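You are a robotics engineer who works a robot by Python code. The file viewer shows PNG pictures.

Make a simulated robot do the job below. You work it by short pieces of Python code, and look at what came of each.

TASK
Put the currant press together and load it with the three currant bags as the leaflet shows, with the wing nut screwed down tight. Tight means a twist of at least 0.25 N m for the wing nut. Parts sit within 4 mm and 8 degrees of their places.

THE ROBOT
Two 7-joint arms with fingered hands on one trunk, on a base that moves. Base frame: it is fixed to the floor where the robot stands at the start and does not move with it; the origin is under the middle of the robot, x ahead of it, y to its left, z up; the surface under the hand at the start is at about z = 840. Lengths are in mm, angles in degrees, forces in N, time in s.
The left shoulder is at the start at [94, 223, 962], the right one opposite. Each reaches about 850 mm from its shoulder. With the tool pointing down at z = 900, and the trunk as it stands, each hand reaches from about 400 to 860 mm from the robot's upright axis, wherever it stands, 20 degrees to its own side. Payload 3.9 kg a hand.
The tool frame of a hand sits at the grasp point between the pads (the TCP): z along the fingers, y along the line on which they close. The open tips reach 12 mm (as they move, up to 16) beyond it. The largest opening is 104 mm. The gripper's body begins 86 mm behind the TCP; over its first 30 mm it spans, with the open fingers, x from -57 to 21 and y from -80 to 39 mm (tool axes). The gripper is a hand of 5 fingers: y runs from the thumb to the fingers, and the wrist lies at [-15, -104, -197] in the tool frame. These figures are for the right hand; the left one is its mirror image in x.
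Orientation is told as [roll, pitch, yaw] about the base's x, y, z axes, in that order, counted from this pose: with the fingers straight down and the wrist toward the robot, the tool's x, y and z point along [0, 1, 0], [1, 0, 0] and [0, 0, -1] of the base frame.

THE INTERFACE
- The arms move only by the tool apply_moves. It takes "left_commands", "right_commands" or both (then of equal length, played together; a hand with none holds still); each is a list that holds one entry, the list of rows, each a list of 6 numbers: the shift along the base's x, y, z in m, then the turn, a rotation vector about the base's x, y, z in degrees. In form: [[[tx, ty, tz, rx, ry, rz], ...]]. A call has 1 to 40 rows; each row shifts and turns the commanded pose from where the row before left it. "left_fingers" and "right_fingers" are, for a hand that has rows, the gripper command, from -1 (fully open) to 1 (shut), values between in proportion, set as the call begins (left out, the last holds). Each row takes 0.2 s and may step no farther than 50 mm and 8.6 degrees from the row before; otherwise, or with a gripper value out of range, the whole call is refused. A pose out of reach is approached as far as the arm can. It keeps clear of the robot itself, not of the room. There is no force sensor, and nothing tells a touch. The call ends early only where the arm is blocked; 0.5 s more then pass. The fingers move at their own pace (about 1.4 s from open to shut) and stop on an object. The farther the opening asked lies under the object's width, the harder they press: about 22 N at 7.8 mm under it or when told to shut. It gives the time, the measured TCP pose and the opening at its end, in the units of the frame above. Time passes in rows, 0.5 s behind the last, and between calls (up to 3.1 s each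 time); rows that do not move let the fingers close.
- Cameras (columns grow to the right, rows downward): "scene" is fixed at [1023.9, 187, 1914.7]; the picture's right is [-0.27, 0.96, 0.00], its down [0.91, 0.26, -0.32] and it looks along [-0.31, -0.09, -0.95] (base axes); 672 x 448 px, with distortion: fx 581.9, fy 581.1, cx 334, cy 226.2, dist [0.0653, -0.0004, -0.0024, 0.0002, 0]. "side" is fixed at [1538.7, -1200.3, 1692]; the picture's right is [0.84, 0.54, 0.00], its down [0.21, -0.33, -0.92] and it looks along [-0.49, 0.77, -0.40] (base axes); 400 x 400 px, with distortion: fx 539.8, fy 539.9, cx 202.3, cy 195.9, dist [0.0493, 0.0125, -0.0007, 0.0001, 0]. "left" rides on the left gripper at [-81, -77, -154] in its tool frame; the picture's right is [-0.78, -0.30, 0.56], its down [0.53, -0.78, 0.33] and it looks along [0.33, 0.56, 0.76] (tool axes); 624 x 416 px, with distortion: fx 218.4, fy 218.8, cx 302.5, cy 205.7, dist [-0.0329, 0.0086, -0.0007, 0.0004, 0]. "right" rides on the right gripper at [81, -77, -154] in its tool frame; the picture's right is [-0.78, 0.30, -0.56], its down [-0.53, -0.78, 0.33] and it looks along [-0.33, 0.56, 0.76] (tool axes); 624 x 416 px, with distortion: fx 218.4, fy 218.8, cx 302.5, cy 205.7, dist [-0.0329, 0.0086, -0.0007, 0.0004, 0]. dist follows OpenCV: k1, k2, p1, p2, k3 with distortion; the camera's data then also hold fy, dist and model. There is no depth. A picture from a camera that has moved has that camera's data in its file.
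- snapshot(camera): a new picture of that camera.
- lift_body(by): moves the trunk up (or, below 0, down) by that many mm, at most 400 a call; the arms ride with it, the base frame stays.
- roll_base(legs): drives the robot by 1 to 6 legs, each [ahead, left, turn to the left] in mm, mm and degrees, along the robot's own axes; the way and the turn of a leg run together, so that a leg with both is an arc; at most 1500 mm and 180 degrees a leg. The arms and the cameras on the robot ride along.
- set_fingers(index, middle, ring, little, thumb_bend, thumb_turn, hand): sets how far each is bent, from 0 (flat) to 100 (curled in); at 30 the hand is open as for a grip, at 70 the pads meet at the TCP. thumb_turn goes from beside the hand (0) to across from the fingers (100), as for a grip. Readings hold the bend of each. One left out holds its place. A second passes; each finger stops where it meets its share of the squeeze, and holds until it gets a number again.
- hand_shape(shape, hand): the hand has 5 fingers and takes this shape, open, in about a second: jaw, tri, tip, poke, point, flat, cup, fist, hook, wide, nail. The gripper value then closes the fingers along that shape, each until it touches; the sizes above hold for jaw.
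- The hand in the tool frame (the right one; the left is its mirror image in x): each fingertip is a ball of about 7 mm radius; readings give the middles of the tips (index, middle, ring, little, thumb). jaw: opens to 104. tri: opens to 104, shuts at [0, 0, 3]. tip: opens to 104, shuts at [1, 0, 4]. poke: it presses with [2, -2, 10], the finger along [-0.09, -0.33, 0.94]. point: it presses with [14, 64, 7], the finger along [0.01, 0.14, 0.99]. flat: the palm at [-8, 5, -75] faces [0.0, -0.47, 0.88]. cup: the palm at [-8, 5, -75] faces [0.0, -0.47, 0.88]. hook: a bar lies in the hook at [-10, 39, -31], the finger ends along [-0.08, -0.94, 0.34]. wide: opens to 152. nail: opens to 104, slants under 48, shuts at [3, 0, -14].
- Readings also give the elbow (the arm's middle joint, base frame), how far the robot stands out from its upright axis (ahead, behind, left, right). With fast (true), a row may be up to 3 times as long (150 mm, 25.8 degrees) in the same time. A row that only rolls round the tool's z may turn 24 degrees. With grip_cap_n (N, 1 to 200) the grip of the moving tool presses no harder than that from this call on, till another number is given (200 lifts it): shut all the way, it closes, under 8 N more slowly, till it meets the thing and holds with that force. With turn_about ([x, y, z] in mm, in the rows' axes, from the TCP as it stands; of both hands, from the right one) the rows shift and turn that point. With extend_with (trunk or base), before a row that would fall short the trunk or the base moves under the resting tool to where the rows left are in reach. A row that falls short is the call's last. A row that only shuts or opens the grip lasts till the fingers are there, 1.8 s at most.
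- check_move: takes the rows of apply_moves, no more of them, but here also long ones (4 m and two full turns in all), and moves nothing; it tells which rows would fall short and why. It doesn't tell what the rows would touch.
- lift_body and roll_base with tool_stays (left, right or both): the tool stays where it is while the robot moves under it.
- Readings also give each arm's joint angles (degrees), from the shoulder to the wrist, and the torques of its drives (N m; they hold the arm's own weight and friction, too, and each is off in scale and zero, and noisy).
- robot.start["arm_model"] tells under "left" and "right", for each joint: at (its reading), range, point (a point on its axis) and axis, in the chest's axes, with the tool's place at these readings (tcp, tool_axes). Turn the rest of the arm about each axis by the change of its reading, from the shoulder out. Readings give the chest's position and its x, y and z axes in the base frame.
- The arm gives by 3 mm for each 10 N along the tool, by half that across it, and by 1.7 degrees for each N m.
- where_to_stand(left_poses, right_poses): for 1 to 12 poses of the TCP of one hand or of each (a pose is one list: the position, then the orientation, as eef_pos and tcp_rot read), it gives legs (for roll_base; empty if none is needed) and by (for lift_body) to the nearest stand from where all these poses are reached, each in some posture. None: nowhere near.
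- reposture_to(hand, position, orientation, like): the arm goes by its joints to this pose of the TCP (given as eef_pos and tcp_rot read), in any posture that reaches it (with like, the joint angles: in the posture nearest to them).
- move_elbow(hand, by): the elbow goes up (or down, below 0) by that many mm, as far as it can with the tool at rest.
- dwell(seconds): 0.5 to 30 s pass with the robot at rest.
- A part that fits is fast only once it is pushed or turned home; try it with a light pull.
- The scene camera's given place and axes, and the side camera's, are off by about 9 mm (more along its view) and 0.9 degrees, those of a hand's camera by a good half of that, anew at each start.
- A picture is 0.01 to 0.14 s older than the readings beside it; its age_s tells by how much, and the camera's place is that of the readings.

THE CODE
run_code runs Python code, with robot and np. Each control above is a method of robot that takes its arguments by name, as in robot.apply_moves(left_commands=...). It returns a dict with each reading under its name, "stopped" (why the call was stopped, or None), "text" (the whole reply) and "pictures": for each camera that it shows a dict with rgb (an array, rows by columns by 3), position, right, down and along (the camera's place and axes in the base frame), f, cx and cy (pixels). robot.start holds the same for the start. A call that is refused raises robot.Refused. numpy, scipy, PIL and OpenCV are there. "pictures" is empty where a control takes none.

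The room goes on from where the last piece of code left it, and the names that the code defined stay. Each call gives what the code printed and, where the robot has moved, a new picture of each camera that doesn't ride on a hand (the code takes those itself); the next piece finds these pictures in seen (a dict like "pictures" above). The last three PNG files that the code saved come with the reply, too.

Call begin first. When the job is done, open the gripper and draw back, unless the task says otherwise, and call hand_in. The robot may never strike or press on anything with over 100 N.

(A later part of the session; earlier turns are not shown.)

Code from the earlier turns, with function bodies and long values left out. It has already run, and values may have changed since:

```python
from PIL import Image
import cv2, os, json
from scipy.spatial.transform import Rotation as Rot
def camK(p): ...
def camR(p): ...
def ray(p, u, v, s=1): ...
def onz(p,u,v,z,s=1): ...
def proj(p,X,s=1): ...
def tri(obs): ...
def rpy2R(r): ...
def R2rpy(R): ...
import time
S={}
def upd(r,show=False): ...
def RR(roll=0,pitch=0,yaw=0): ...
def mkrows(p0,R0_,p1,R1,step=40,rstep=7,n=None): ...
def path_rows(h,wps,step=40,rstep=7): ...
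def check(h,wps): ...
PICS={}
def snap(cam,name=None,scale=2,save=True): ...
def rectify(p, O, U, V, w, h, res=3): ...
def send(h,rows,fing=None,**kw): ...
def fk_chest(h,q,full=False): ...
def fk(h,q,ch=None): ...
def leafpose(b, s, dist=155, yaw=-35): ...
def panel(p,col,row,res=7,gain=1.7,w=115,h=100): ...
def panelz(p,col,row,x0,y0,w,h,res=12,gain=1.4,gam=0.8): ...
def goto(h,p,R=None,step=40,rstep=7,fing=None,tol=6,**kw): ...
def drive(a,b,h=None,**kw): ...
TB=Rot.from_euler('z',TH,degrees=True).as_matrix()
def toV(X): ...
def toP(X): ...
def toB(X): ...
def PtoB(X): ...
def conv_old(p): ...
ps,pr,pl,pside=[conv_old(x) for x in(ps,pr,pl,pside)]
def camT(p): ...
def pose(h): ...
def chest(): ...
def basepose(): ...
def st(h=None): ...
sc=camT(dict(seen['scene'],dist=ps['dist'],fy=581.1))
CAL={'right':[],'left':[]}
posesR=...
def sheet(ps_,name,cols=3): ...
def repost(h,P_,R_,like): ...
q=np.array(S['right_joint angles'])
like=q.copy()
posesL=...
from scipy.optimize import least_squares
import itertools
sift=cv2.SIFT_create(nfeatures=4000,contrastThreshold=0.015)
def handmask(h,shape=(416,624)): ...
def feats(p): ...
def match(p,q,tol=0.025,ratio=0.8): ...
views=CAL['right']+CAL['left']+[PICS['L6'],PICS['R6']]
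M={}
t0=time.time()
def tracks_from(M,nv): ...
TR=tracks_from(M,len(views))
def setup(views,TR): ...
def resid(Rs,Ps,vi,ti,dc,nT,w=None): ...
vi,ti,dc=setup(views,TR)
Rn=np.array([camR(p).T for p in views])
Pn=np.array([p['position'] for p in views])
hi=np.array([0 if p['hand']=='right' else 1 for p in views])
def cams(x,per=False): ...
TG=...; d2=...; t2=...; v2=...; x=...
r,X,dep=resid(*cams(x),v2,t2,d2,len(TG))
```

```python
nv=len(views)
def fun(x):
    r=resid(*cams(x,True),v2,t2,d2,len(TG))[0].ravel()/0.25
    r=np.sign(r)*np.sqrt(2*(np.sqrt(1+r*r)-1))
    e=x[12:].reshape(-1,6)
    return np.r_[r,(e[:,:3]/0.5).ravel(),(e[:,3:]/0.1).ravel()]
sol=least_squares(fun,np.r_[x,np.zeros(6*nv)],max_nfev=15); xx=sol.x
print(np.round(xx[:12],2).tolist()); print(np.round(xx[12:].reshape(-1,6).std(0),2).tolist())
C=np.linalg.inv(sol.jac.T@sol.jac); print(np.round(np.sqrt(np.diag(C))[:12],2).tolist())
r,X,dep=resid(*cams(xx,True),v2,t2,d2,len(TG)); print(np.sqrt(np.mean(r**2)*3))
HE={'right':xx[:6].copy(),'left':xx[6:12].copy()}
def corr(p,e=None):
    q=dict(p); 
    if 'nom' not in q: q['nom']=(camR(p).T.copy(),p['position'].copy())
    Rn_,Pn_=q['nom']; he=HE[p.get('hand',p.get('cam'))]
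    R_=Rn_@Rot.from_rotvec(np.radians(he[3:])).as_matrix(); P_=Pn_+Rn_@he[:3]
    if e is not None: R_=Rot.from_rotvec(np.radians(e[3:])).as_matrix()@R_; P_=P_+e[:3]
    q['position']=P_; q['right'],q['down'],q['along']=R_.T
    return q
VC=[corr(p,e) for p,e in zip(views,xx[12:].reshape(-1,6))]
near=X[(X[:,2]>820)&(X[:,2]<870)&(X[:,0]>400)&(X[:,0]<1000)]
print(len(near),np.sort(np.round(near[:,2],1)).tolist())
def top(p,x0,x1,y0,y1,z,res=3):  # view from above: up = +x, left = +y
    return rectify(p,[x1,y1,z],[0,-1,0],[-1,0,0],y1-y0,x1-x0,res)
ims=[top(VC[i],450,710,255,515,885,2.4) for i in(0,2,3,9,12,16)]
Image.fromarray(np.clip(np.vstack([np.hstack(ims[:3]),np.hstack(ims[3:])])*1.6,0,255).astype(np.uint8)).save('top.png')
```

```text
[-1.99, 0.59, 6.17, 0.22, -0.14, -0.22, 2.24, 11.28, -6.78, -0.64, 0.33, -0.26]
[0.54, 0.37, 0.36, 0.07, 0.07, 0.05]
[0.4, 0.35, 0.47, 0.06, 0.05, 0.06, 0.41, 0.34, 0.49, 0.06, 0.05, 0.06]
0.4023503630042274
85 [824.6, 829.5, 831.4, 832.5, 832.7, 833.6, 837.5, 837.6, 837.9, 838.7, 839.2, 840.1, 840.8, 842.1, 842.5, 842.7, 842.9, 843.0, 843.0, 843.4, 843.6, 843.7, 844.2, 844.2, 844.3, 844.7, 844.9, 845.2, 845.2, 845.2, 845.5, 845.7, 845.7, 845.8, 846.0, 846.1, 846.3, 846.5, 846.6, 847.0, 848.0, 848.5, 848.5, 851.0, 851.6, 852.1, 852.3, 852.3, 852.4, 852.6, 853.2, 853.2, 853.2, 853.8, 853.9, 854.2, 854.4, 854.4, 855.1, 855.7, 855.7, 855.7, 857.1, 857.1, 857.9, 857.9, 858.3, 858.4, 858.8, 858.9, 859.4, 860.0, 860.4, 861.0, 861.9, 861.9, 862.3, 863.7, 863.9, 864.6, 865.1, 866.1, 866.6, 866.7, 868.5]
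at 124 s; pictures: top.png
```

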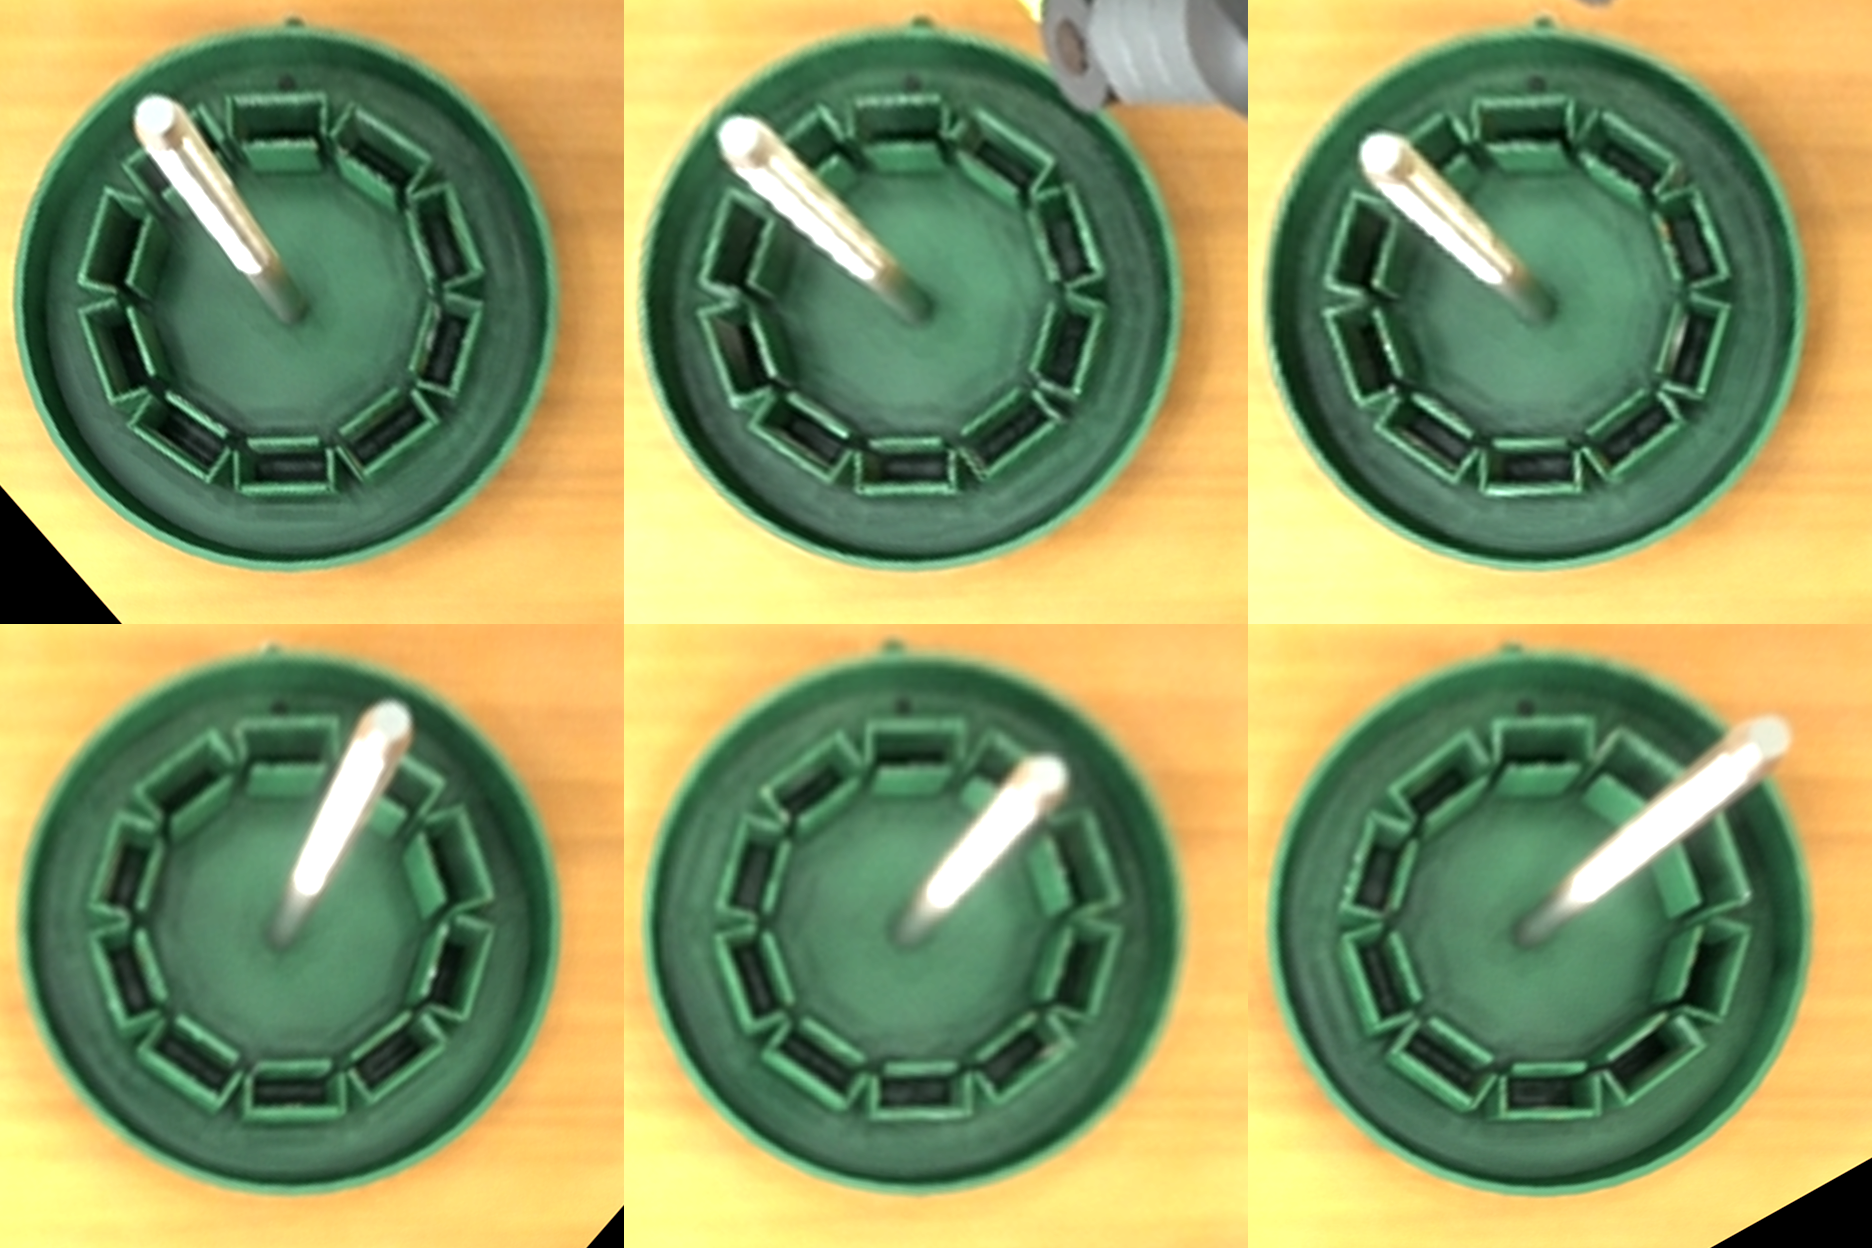

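```python
_snap0=snap
def snap(cam,name=None,scale=2,save=True):
    p=_snap0(cam,name,scale,save)
    if cam in HE: p=corr(p)
    p['base']=basepose()
    if name: PICS[name]=p
    return p
def gray(im): return cv2.cvtColor(im,cv2.COLOR_RGB2GRAY).astype(np.float32)
def hp(g,s=6): 
    g=np.log(g+10); return g-cv2.GaussianBlur(g,(0,0),s)
use=[0,2,3,4,5,6,8,9,11,12,13,14,16]
yy,xx_=np.mgrid[0:780,0:780]; rr=np.hypot(xx_-360,yy-375)/3
for z in np.arange(878,894,1.0):
    G=np.array([hp(gray(top(VC[i],450,710,255,515,z,3))) for i in use]); m=G.mean(0)
    print(z,[round(float((m[(rr>a)&(rr<b)]**2).mean()*1000),2) for a,b in((55,66),(74,86),(104,116))])
def stack(vs,x0,x1,y0,y1,z,res,gain=1.6,grid=10):
    im=np.median(np.array([top(v,x0,x1,y0,y1,z,res) for v in vs]),axis=0)*gain
    im=np.clip(im,0,255).astype(np.uint8).copy()
    return gridify(im,x0,x1,y0,y1,res,grid)
def gridify(im,x0,x1,y0,y1,res,grid=10):
    im=im.copy()
    for X in np.arange(np.ceil(x0/grid)*grid,x1+.1,grid):
        v=int(round((x1-X)*res)); cv2.line(im,(0,v),(8,v),(255,255,0),1)
        if X%(2*grid)==0: cv2.putText(im,'%d'%X,(9,v+4),cv2.FONT_HERSHEY_SIMPLEX,0.4,(0,0,255),1)
    for Y in np.arange(np.ceil(y0/grid)*grid,y1+.1,grid):
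        u=int(round((y1-Y)*res)); cv2.line(im,(u,0),(u,8),(255,255,0),1)
        if Y%(2*grid)==0: cv2.putText(im,'%d'%Y,(u-12,20),cv2.FONT_HERSHEY_SIMPLEX,0.4,(0,0,255),1)
    return im
Image.fromarray(stack([VC[i] for i in use],460,710,270,520,886,5)).save('top.png')
```

```text
878.0 [3.58, 3.12, 3.12]
879.0 [3.67, 3.24, 3.32]
880.0 [3.73, 3.34, 3.54]
881.0 [3.79, 3.41, 3.78]
882.0 [3.86, 3.42, 4.09]
883.0 [4.0, 3.38, 4.54]
884.0 [4.21, 3.35, 5.15]
885.0 [4.48, 3.38, 5.94]
886.0 [4.81, 3.47, 6.9]
887.0 [5.19, 3.6, 7.92]
888.0 [5.66, 3.81, 8.71]
889.0 [6.26, 4.16, 8.89]
890.0 [7.08, 4.7, 8.22]
891.0 [8.26, 5.49, 6.94]
892.0 [9.92, 6.59, 5.55]
893.0 [12.13, 8.08, 4.4]
at 124 s; pictures: top.png
```

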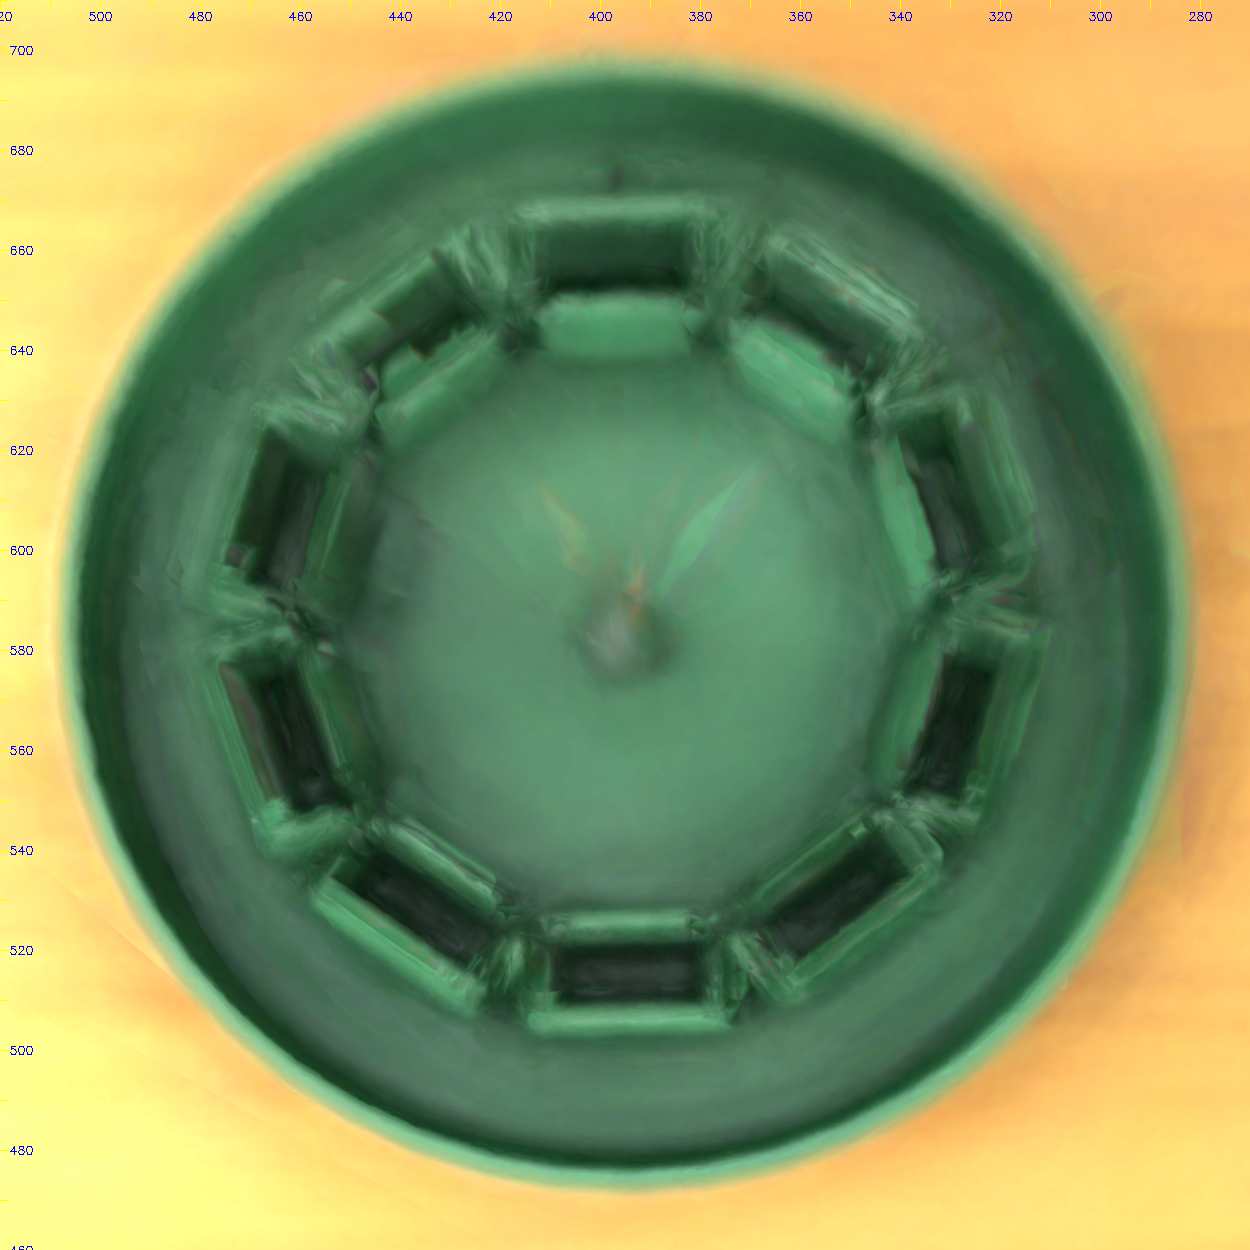

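```python
best=None
for z in np.arange(893,902,1.0):
    G=np.array([hp(gray(top(VC[i],450,710,255,515,z,3))) for i in use]); m=G.mean(0)
    sc_=[round(float((m[(rr>a)&(rr<b)]**2).mean()*1000),2) for a,b in((55,66),(74,86))]; print(z,sc_)
    if best is None or sum(sc_)>best[0]: best=(sum(sc_),z)
zs=best[1]
Image.fromarray(stack([VC[i] for i in use],490,680,300,490,zs,7)).save('top.png')
def crop(p,X,half=25,s=8,marks=None,gain=1.0):
    uv=proj(p,X); u0,v0=int(round(uv[0]))-half,int(round(uv[1]))-half
    Mx=np.array([[s,0,-s*u0+(s-1)/2],[0,s,-s*v0+(s-1)/2]],float)
    im=cv2.warpAffine(p['rgb'],Mx,(2*half*s,2*half*s),flags=cv2.INTER_CUBIC)
    im=np.clip(im.astype(float)*gain,0,255).astype(np.uint8)
    if marks is not None:
        for ln in marks:
            q=np.atleast_2d(proj(p,ln)); q=(q-[u0,v0])*s+(s-1)/2
            if len(q)==1: cv2.circle(im,tuple(np.round(q[0]).astype(int)),2,(255,0,0),-1)
            else: cv2.polylines(im,[np.round(q*16).astype(np.int32)],False,(0,255,255),1,cv2.LINE_AA,4)
    return im
def tile(ims,name,cols=4):
    ims=list(ims)
    while len(ims)%cols: ims.append(np.zeros_like(ims[0]))
    Image.fromarray(np.vstack([np.hstack(ims[i:i+cols]) for i in range(0,len(ims),cols)])).save(name)
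obs=[]
for (u,v),i in zip([(158,118),(742-624,138),(1381-1248,153),(391,718-624),(1045-624,775-624),(1769-1248,736-624)],(0,2,3,9,12,16)):
    X=np.array([710-v/2.4,515-u/2.4,885]); obs.append((VC[i],*proj(VC[i],X)))
print('spindle top',tri(obs))
```

```text
893.0 [12.13, 8.08]
894.0 [14.77, 10.0]
895.0 [17.56, 12.24]
896.0 [19.9, 14.5]
897.0 [21.11, 16.2]
898.0 [20.65, 16.67]
899.0 [18.57, 15.59]
900.0 [15.53, 13.25]
901.0 [12.38, 10.47]
spindle top (array([ 584.8,  395.1, 1041.2]), [0.5, 0.4, 0.2, 0.6, 0.4, 0.4])
at 124 s; pictures: top.png
```

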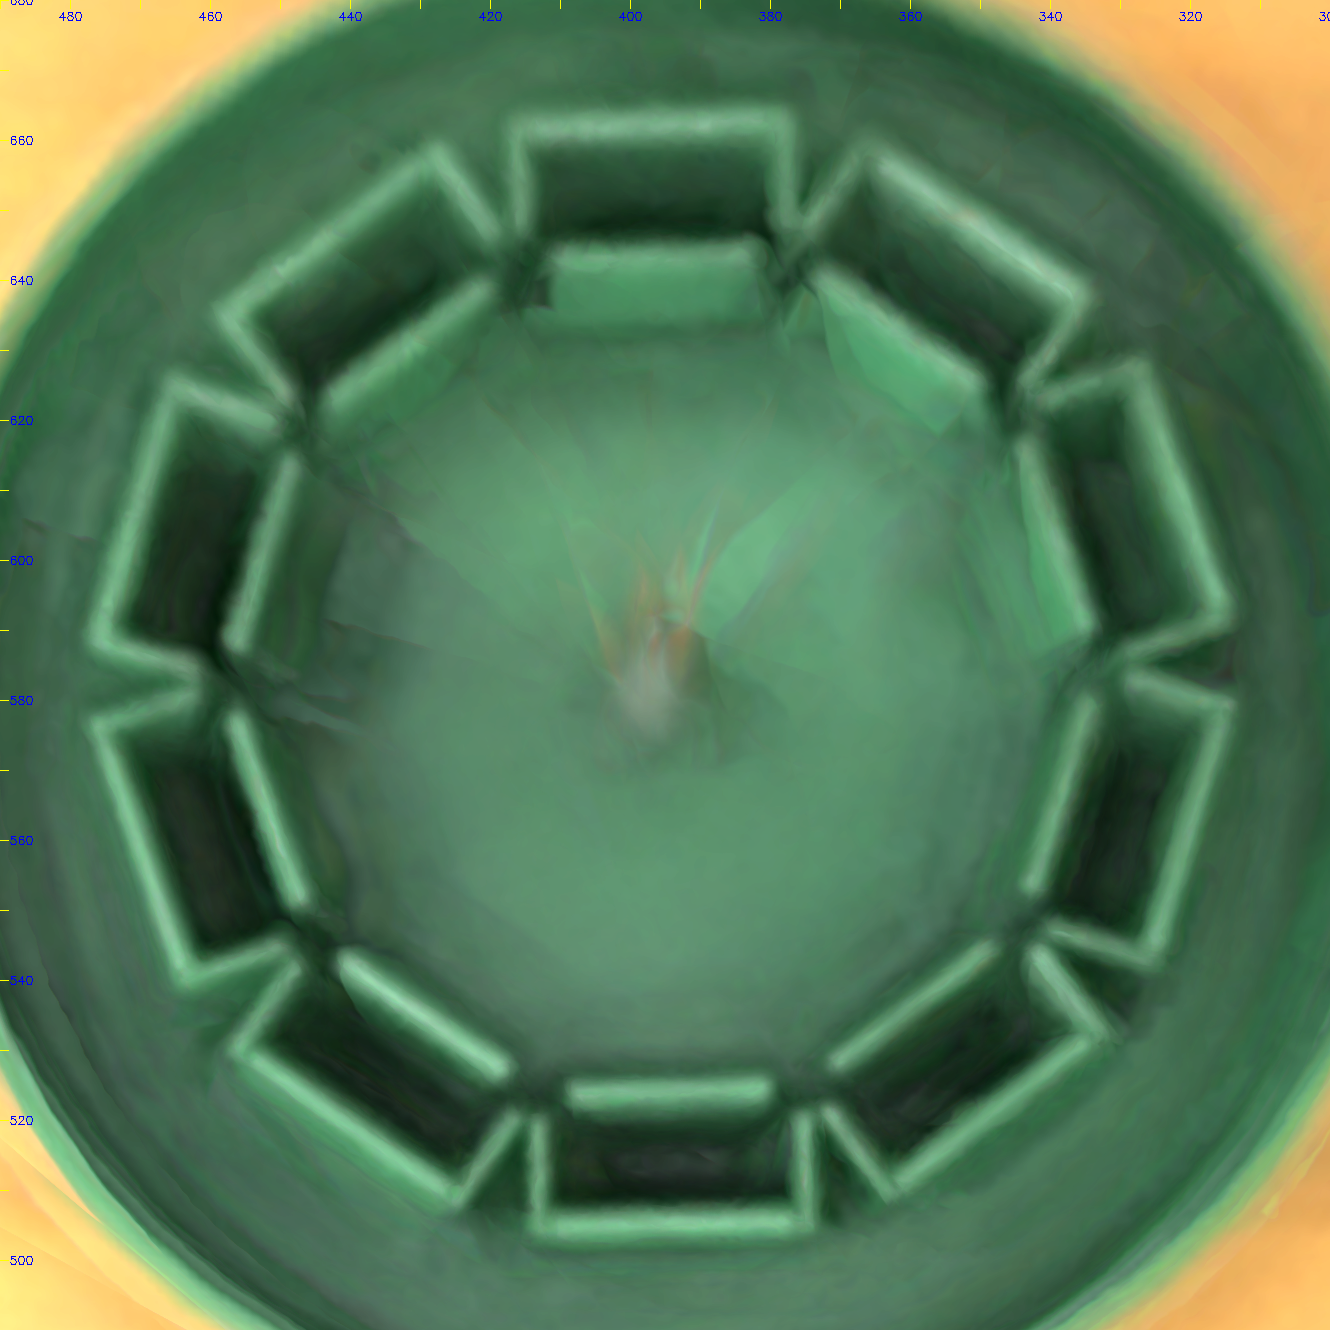

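```python
PC=np.array([583.7,395.6]); PYAW=1.2; ZM=897.5
goto('left',[480,500,1200],RR(0,0,0))
drive(70,30,0)
TRV=[]
goto('left',[500,330,1200],RR(0,0,0))
posesR=[([560,-330,1100],(0,0,0)),([480,-300,1040],(0,-15,-10)),([600,-250,1080],(0,0,-35)),([640,-330,1090],(0,10,40)),([680,-250,1080],(-10,10,0)),([660,-120,1080],(0,0,0)),([640,-400,1100],(-10,0,20))]
for i,(P_,r_) in enumerate(posesR):
    goto('right',P_,RR(*r_)); upd(robot.dwell(seconds=0.5))
    TRV.append(snap('right','tr%d'%i,save=False)); print(toP(S['right_elbow']))
goto('right',[450,-330,1250],RR(0,-10,0))
posesL=[([560,0,1100],(0,0,0)),([620,-60,1090],(0,0,-30)),([480,-80,1060],(0,-15,-10)),([680,20,1090],(0,10,-50)),([600,-120,1130],(-15,0,0))]
for i,(P_,r_) in enumerate(posesL):
    goto('left',P_,RR(*r_)); upd(robot.dwell(seconds=0.5))
    TRV.append(snap('left','tl%d'%i,save=False))
st(); sheet(TRV,'sheet.png')
```

```text
base [66.7 35.6  0.4]
[ 199.  -493.  1223.4]
[ 119.9 -512.3 1228.1]
[ 308.6 -420.6 1200.3]
[ 304.3 -423.4 1215.9]
[ 351.8 -372.8 1225. ]
[ 358.2 -357.2 1204.4]
[ 249.4 -468.2 1221.4]
left pos [ 602.1 -120.4 1131.5] rot [-15.   -0.2  -0.2] open 96.0 q [91.6, -1.5, -78.4, 74.6, 55.2, -79.0, 80.6] elb [ 405.6  231.8 1257.7]
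right pos [ 448.5 -332.4 1250.3] rot [ 0.1 -9.9  0.2] open 0.0 q [88.4, 85.3, -48.2, 123.8, 83.1, -86.3, 37.3] elb [ 123.6 -512.5 1260.1]
base [66.6 35.8  0.4] trunk [-360.0, 31.0] t 163.9
at 164 s; pictures: scene, side, sheet.png
```

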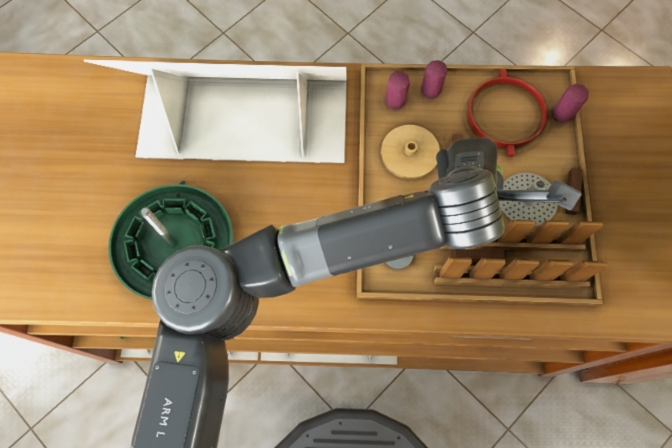

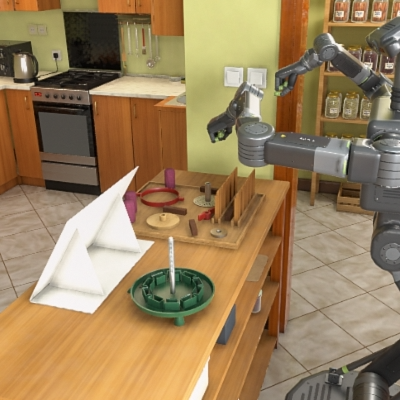

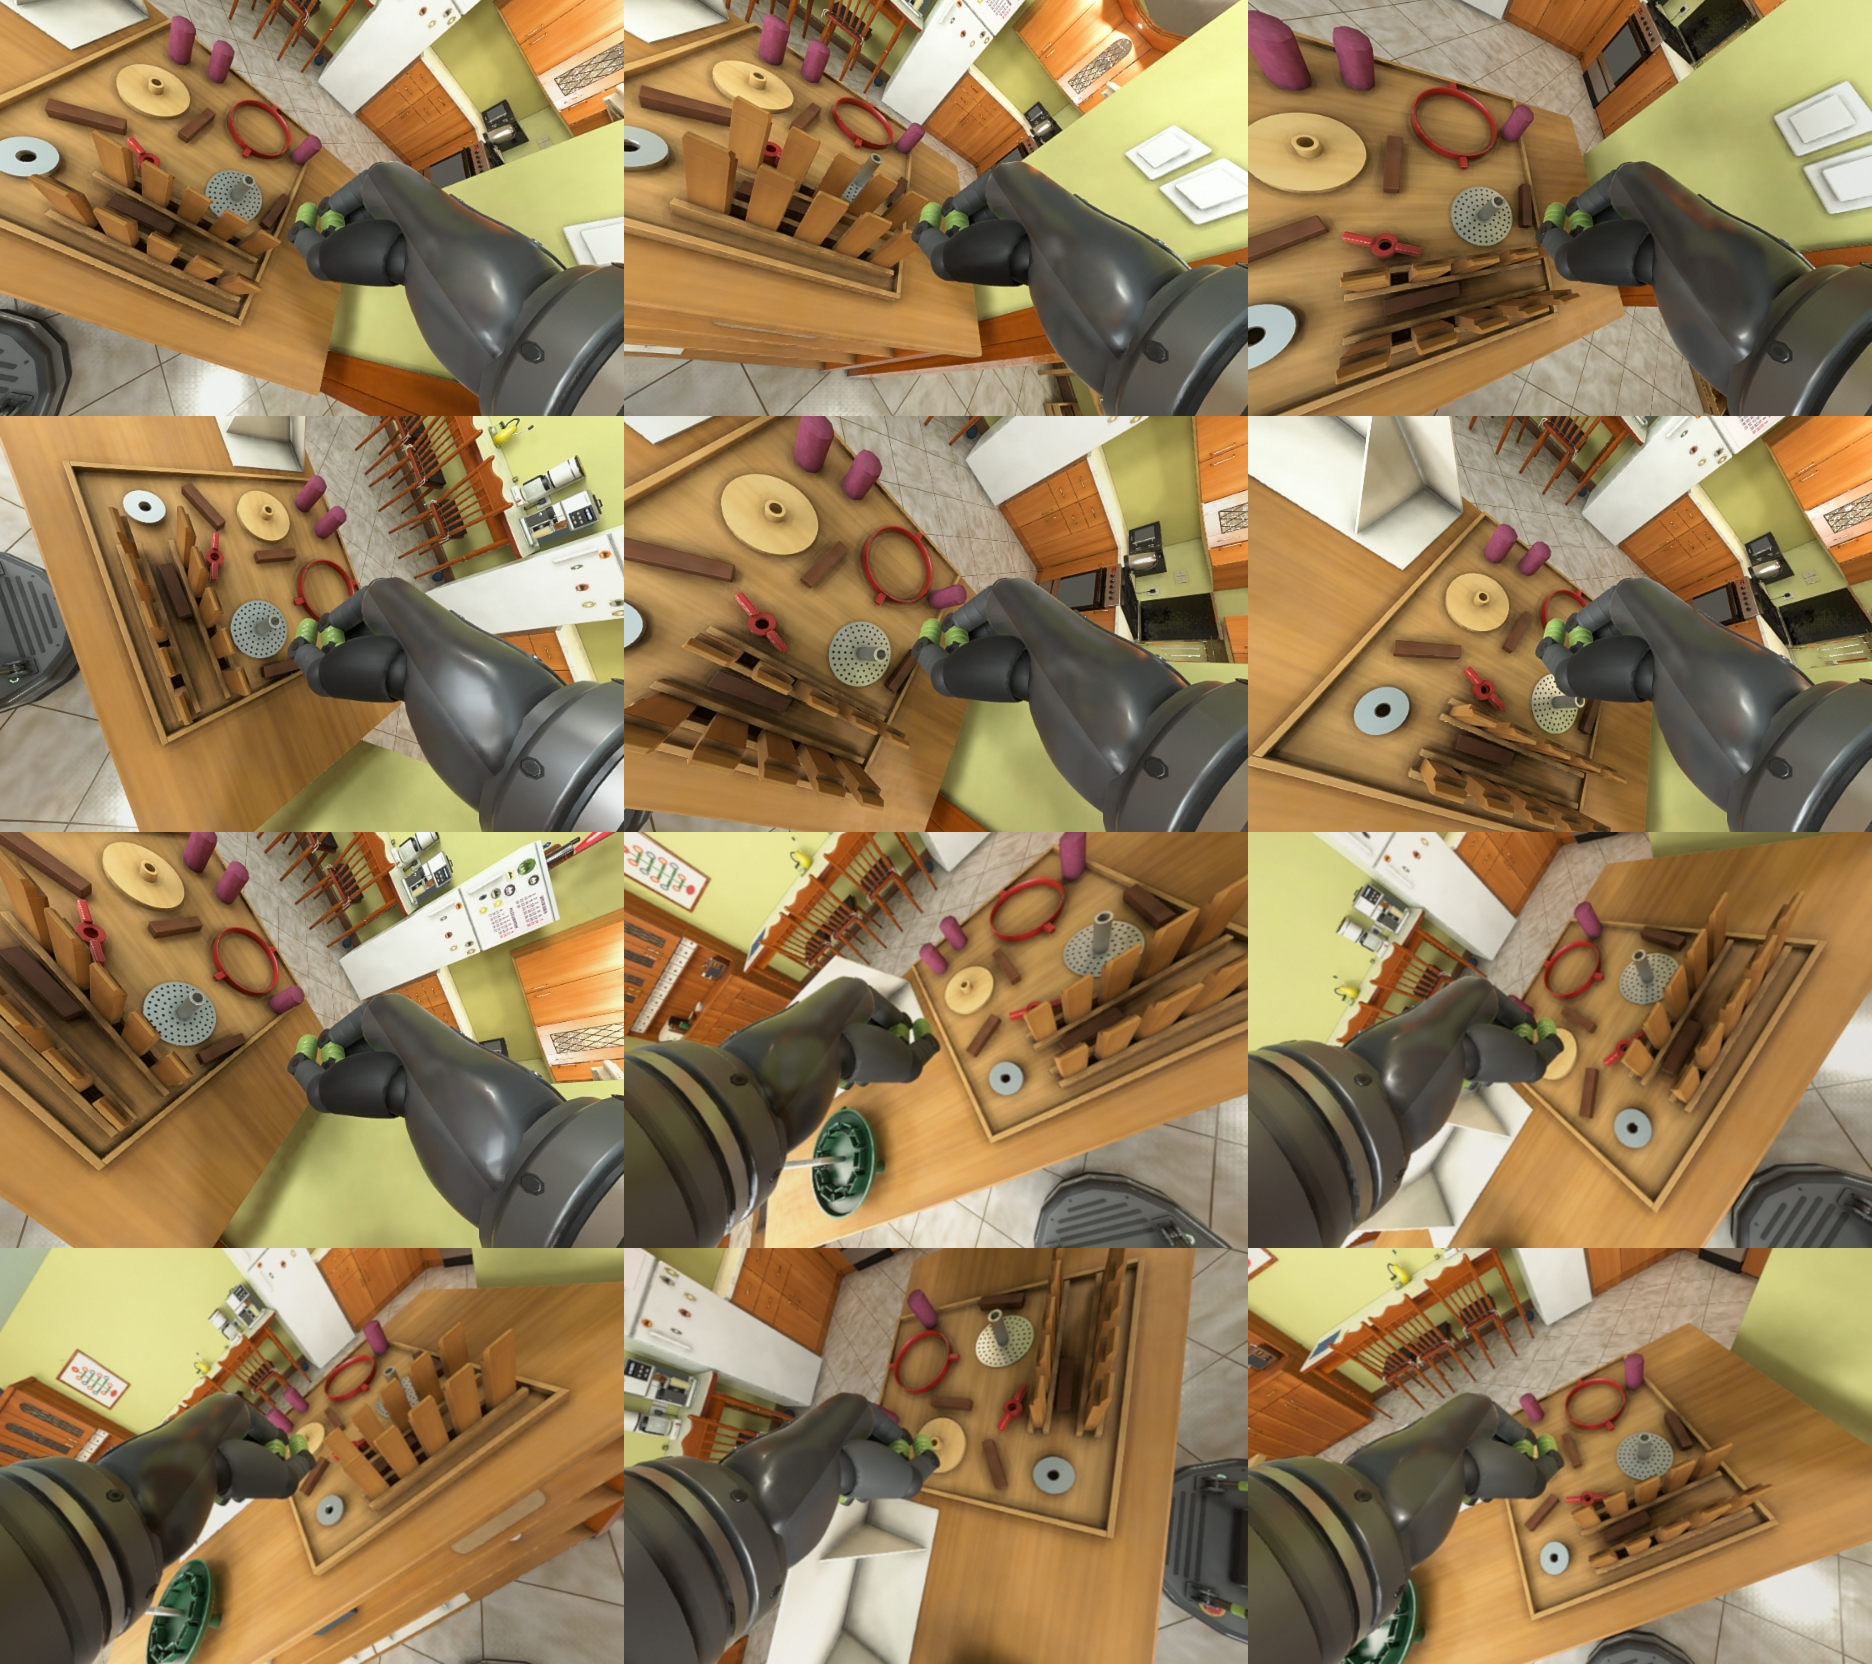

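```python
def big(p,box,s,name,gain=1.0):
    u0,v0,u1,v1=box
    im=cv2.resize(p['rgb'][v0:v1,u0:u1],None,fx=s,fy=s,interpolation=cv2.INTER_CUBIC)
    Image.fromarray(np.clip(im*float(gain),0,255).astype(np.uint8)).save(name)
big(TRV[1],(20,70,320,310),5,'a.png',1.3)
big(TRV[4],(20,190,320,410),5,'b.png',1.5)
Image.fromarray(stack([TRV[i] for i in(0,2,3,4,5,7,8,10,11)],470,1000,-440,60,850,2.6,gain=1.3)).save('top.png')
```

```text
at 164 s; pictures: a.png, b.png, top.png
```

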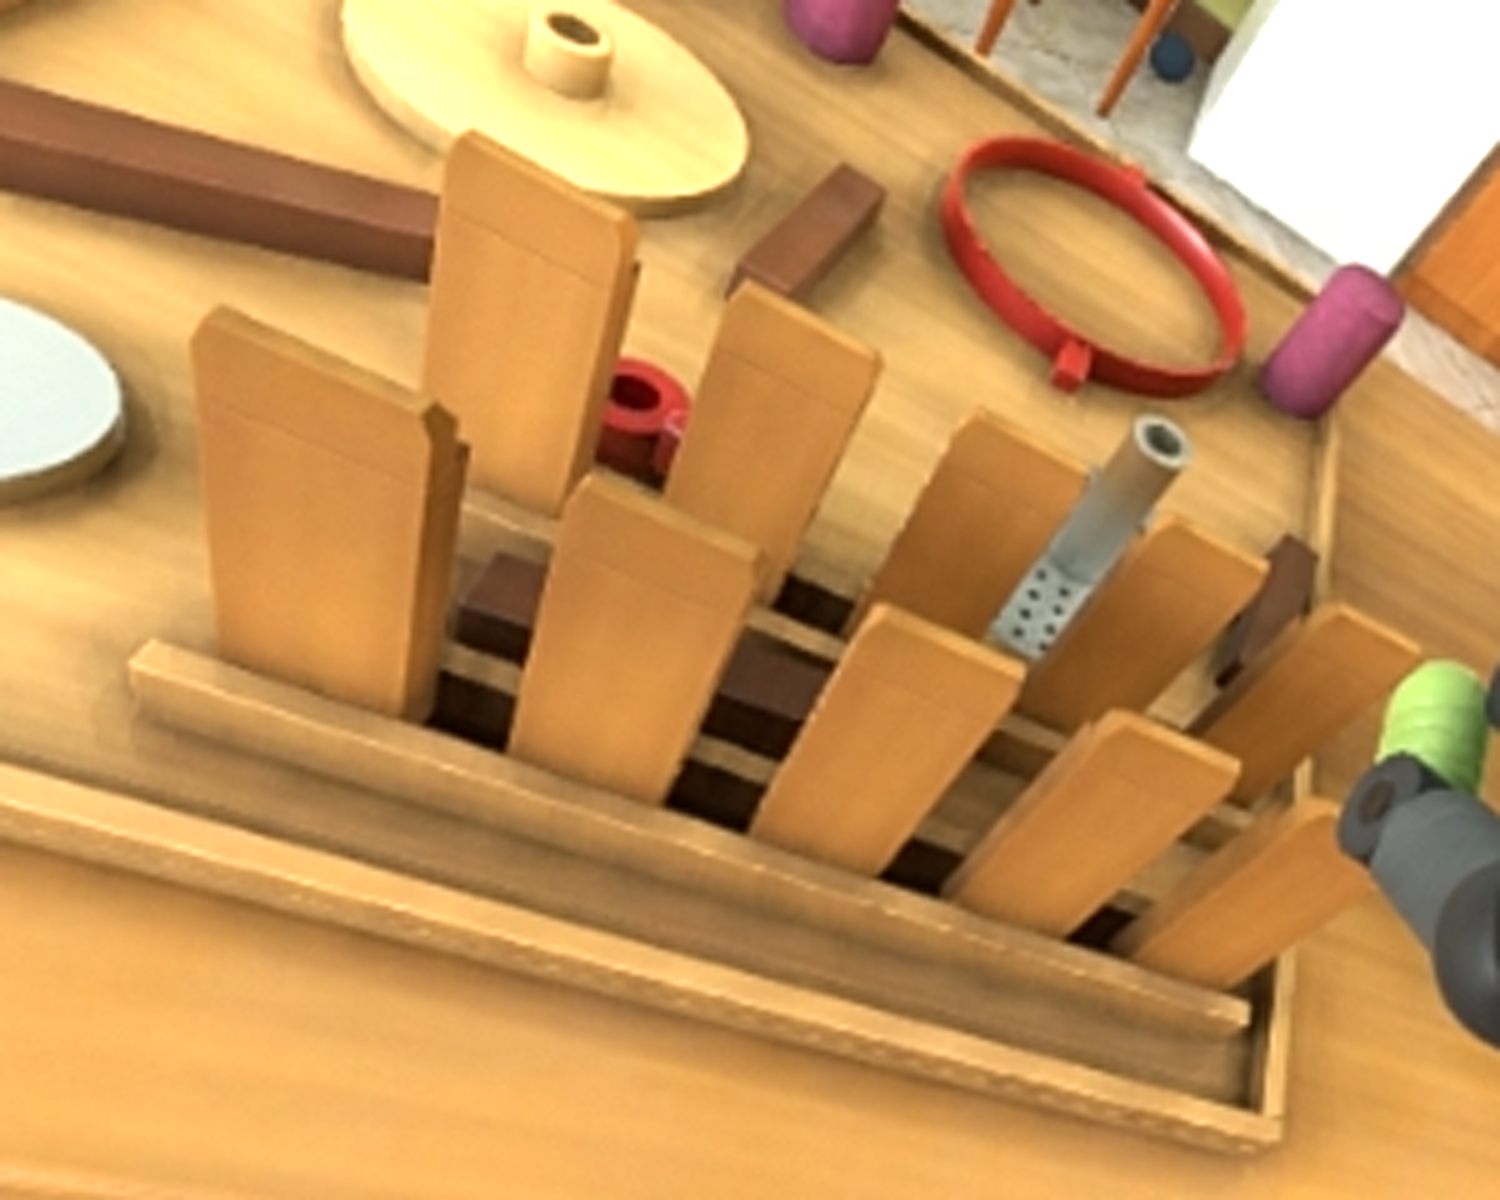

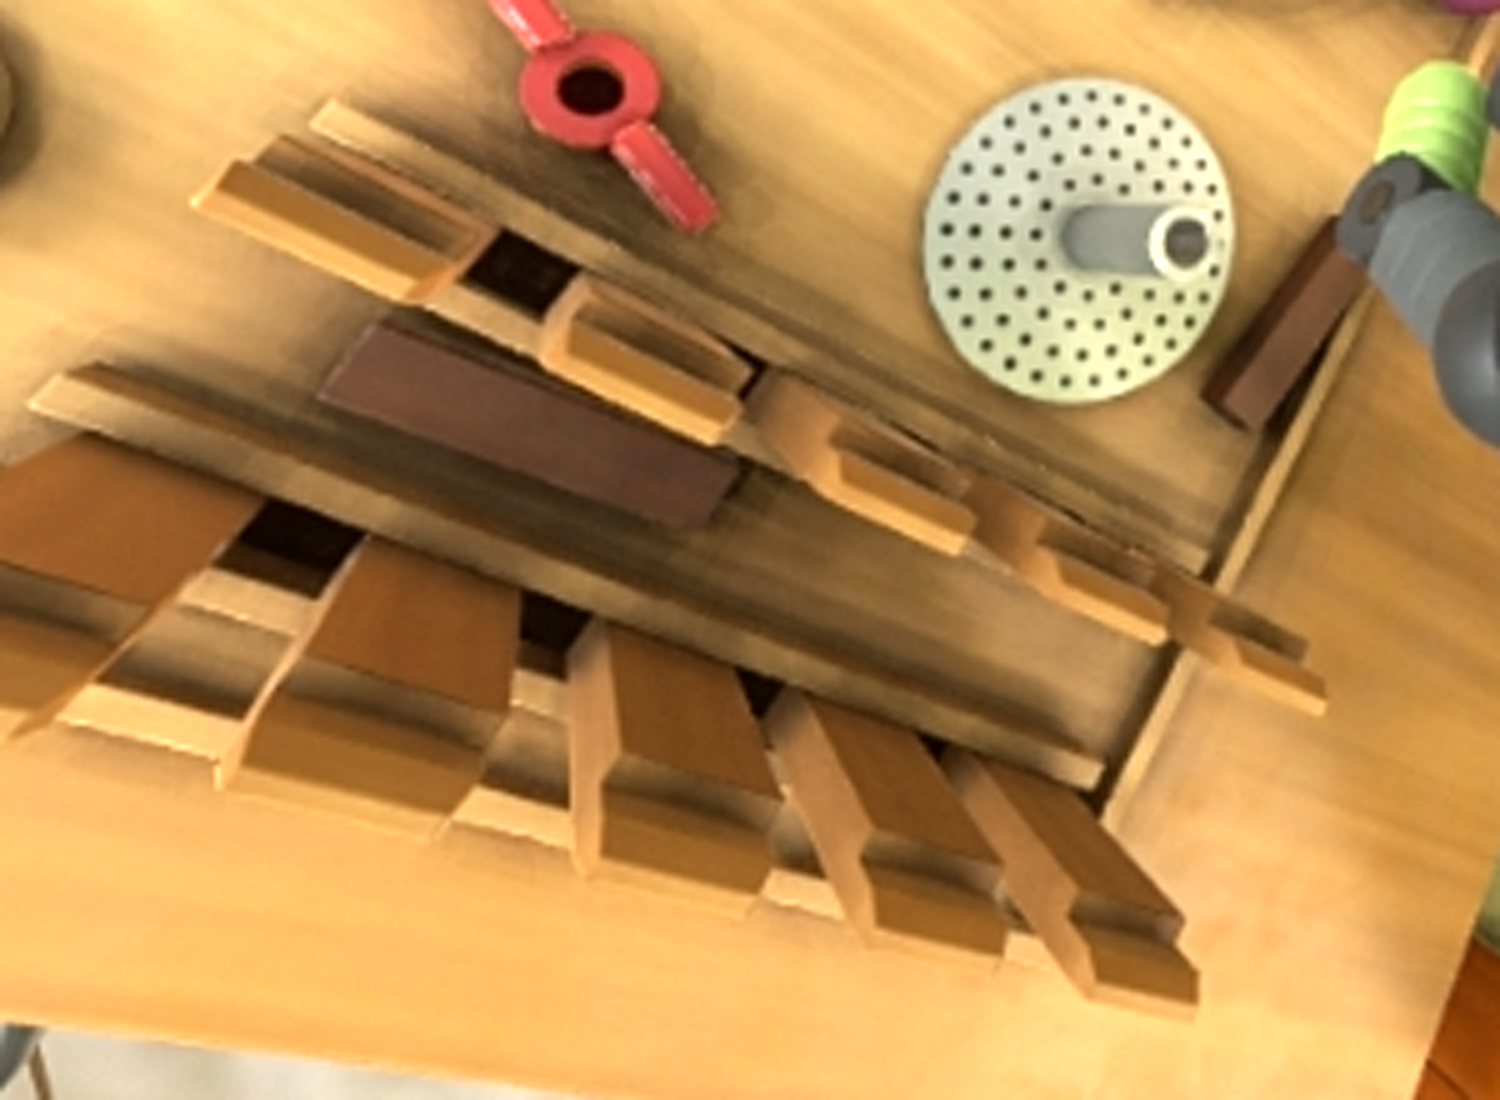

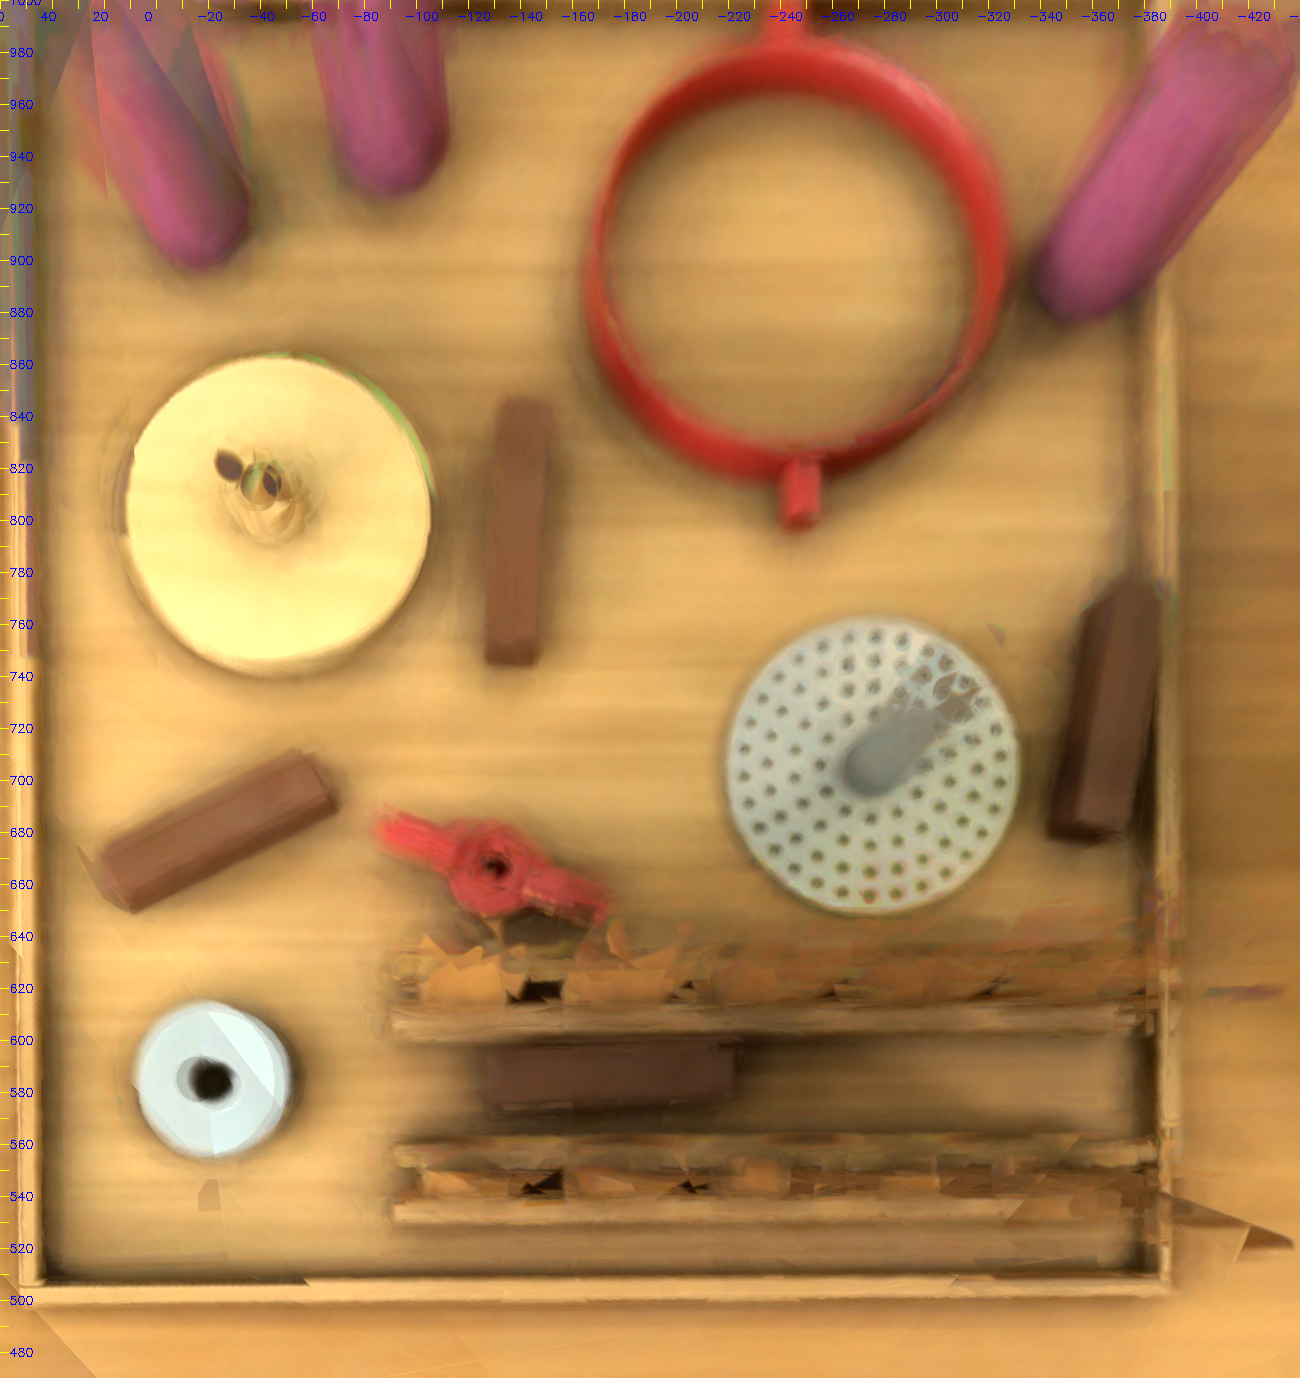

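```python
def A_(u,v): return (TRV[1],20+(u+.5)/5-.5,70+(v+.5)/5-.5)
def B_(u,v): return (TRV[4],20+(u+.5)/5-.5,190+(v+.5)/5-.5)
for n,a,b in[('far0 top L',(470,130),(192,200)),('far0 top R',(625,212),(415,300)),('far1 L',(748,283),(545,358)),('far1 R',(878,350),(715,443)),('far2 L',(980,410),(815,478)),('far3 R',(1268,562),(1160,643)),('far4 R',(1418,648),(1322,714)),
   ('near1 L',(590,472),(218,785)),('near1 R',(757,548),(435,838)),('near2 L',(882,603),(582,875)),('near2 R',(1022,662),(745,915)),('near3 L',(1115,708),(865,940)),('near3 R',(1238,760),(995,968)),('near4 L',(1315,800),(1088,997))]:
    print(n,tri([A_(*a),B_(*b)]))
def front(p,x,y0,y1,z0,z1,res): return gridify(rectify(p,[x,y1,z1],[0,-1,0],[0,0,-1],y1-y0,z1-z0,res),z0,z1,y0,y1,res)
Image.fromarray(np.vstack([front(TRV[i],539,-380,-80,835,985,4.5) for i in(1,9)])).save('a.png')
```

```text
far0 top L (array([ 609.3, -103.5,  974.5]), [1.2, 1.2])
far0 top R (array([ 609.5, -134.1,  975.2]), [0.4, 0.4])
far1 L (array([ 610.3, -157.5,  973.3]), [1.6, 1.6])
far1 R (array([ 609.4, -188.3,  975.4]), [0.2, 0.2])
far2 L (array([ 611.3, -211.6,  971.7]), [2.8, 2.8])
far3 R (array([ 610.3, -297.5,  975.4]), [0.1, 0.1])
far4 R (array([ 610.6, -352.3,  974.1]), [0.1, 0.1])
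near1 L (array([ 539.7, -158.6,  975.2]), [0.6, 0.6])
near1 R (array([ 539.8, -188.6,  975.2]), [0.1, 0.1])
near2 L (array([ 539.9, -212.7,  975.3]), [0.3, 0.3])
near2 R (array([ 540.4, -242.5,  975.9]), [0.3, 0.3])
near3 L (array([ 540.8, -266.4,  974.7]), [0.8, 0.8])
near3 R (array([ 541.4, -297.7,  974.4]), [0.1, 0.1])
near4 L (array([ 540.5, -321.6,  974.3]), [1.1, 1.1])
at 164 s; pictures: a.png
```

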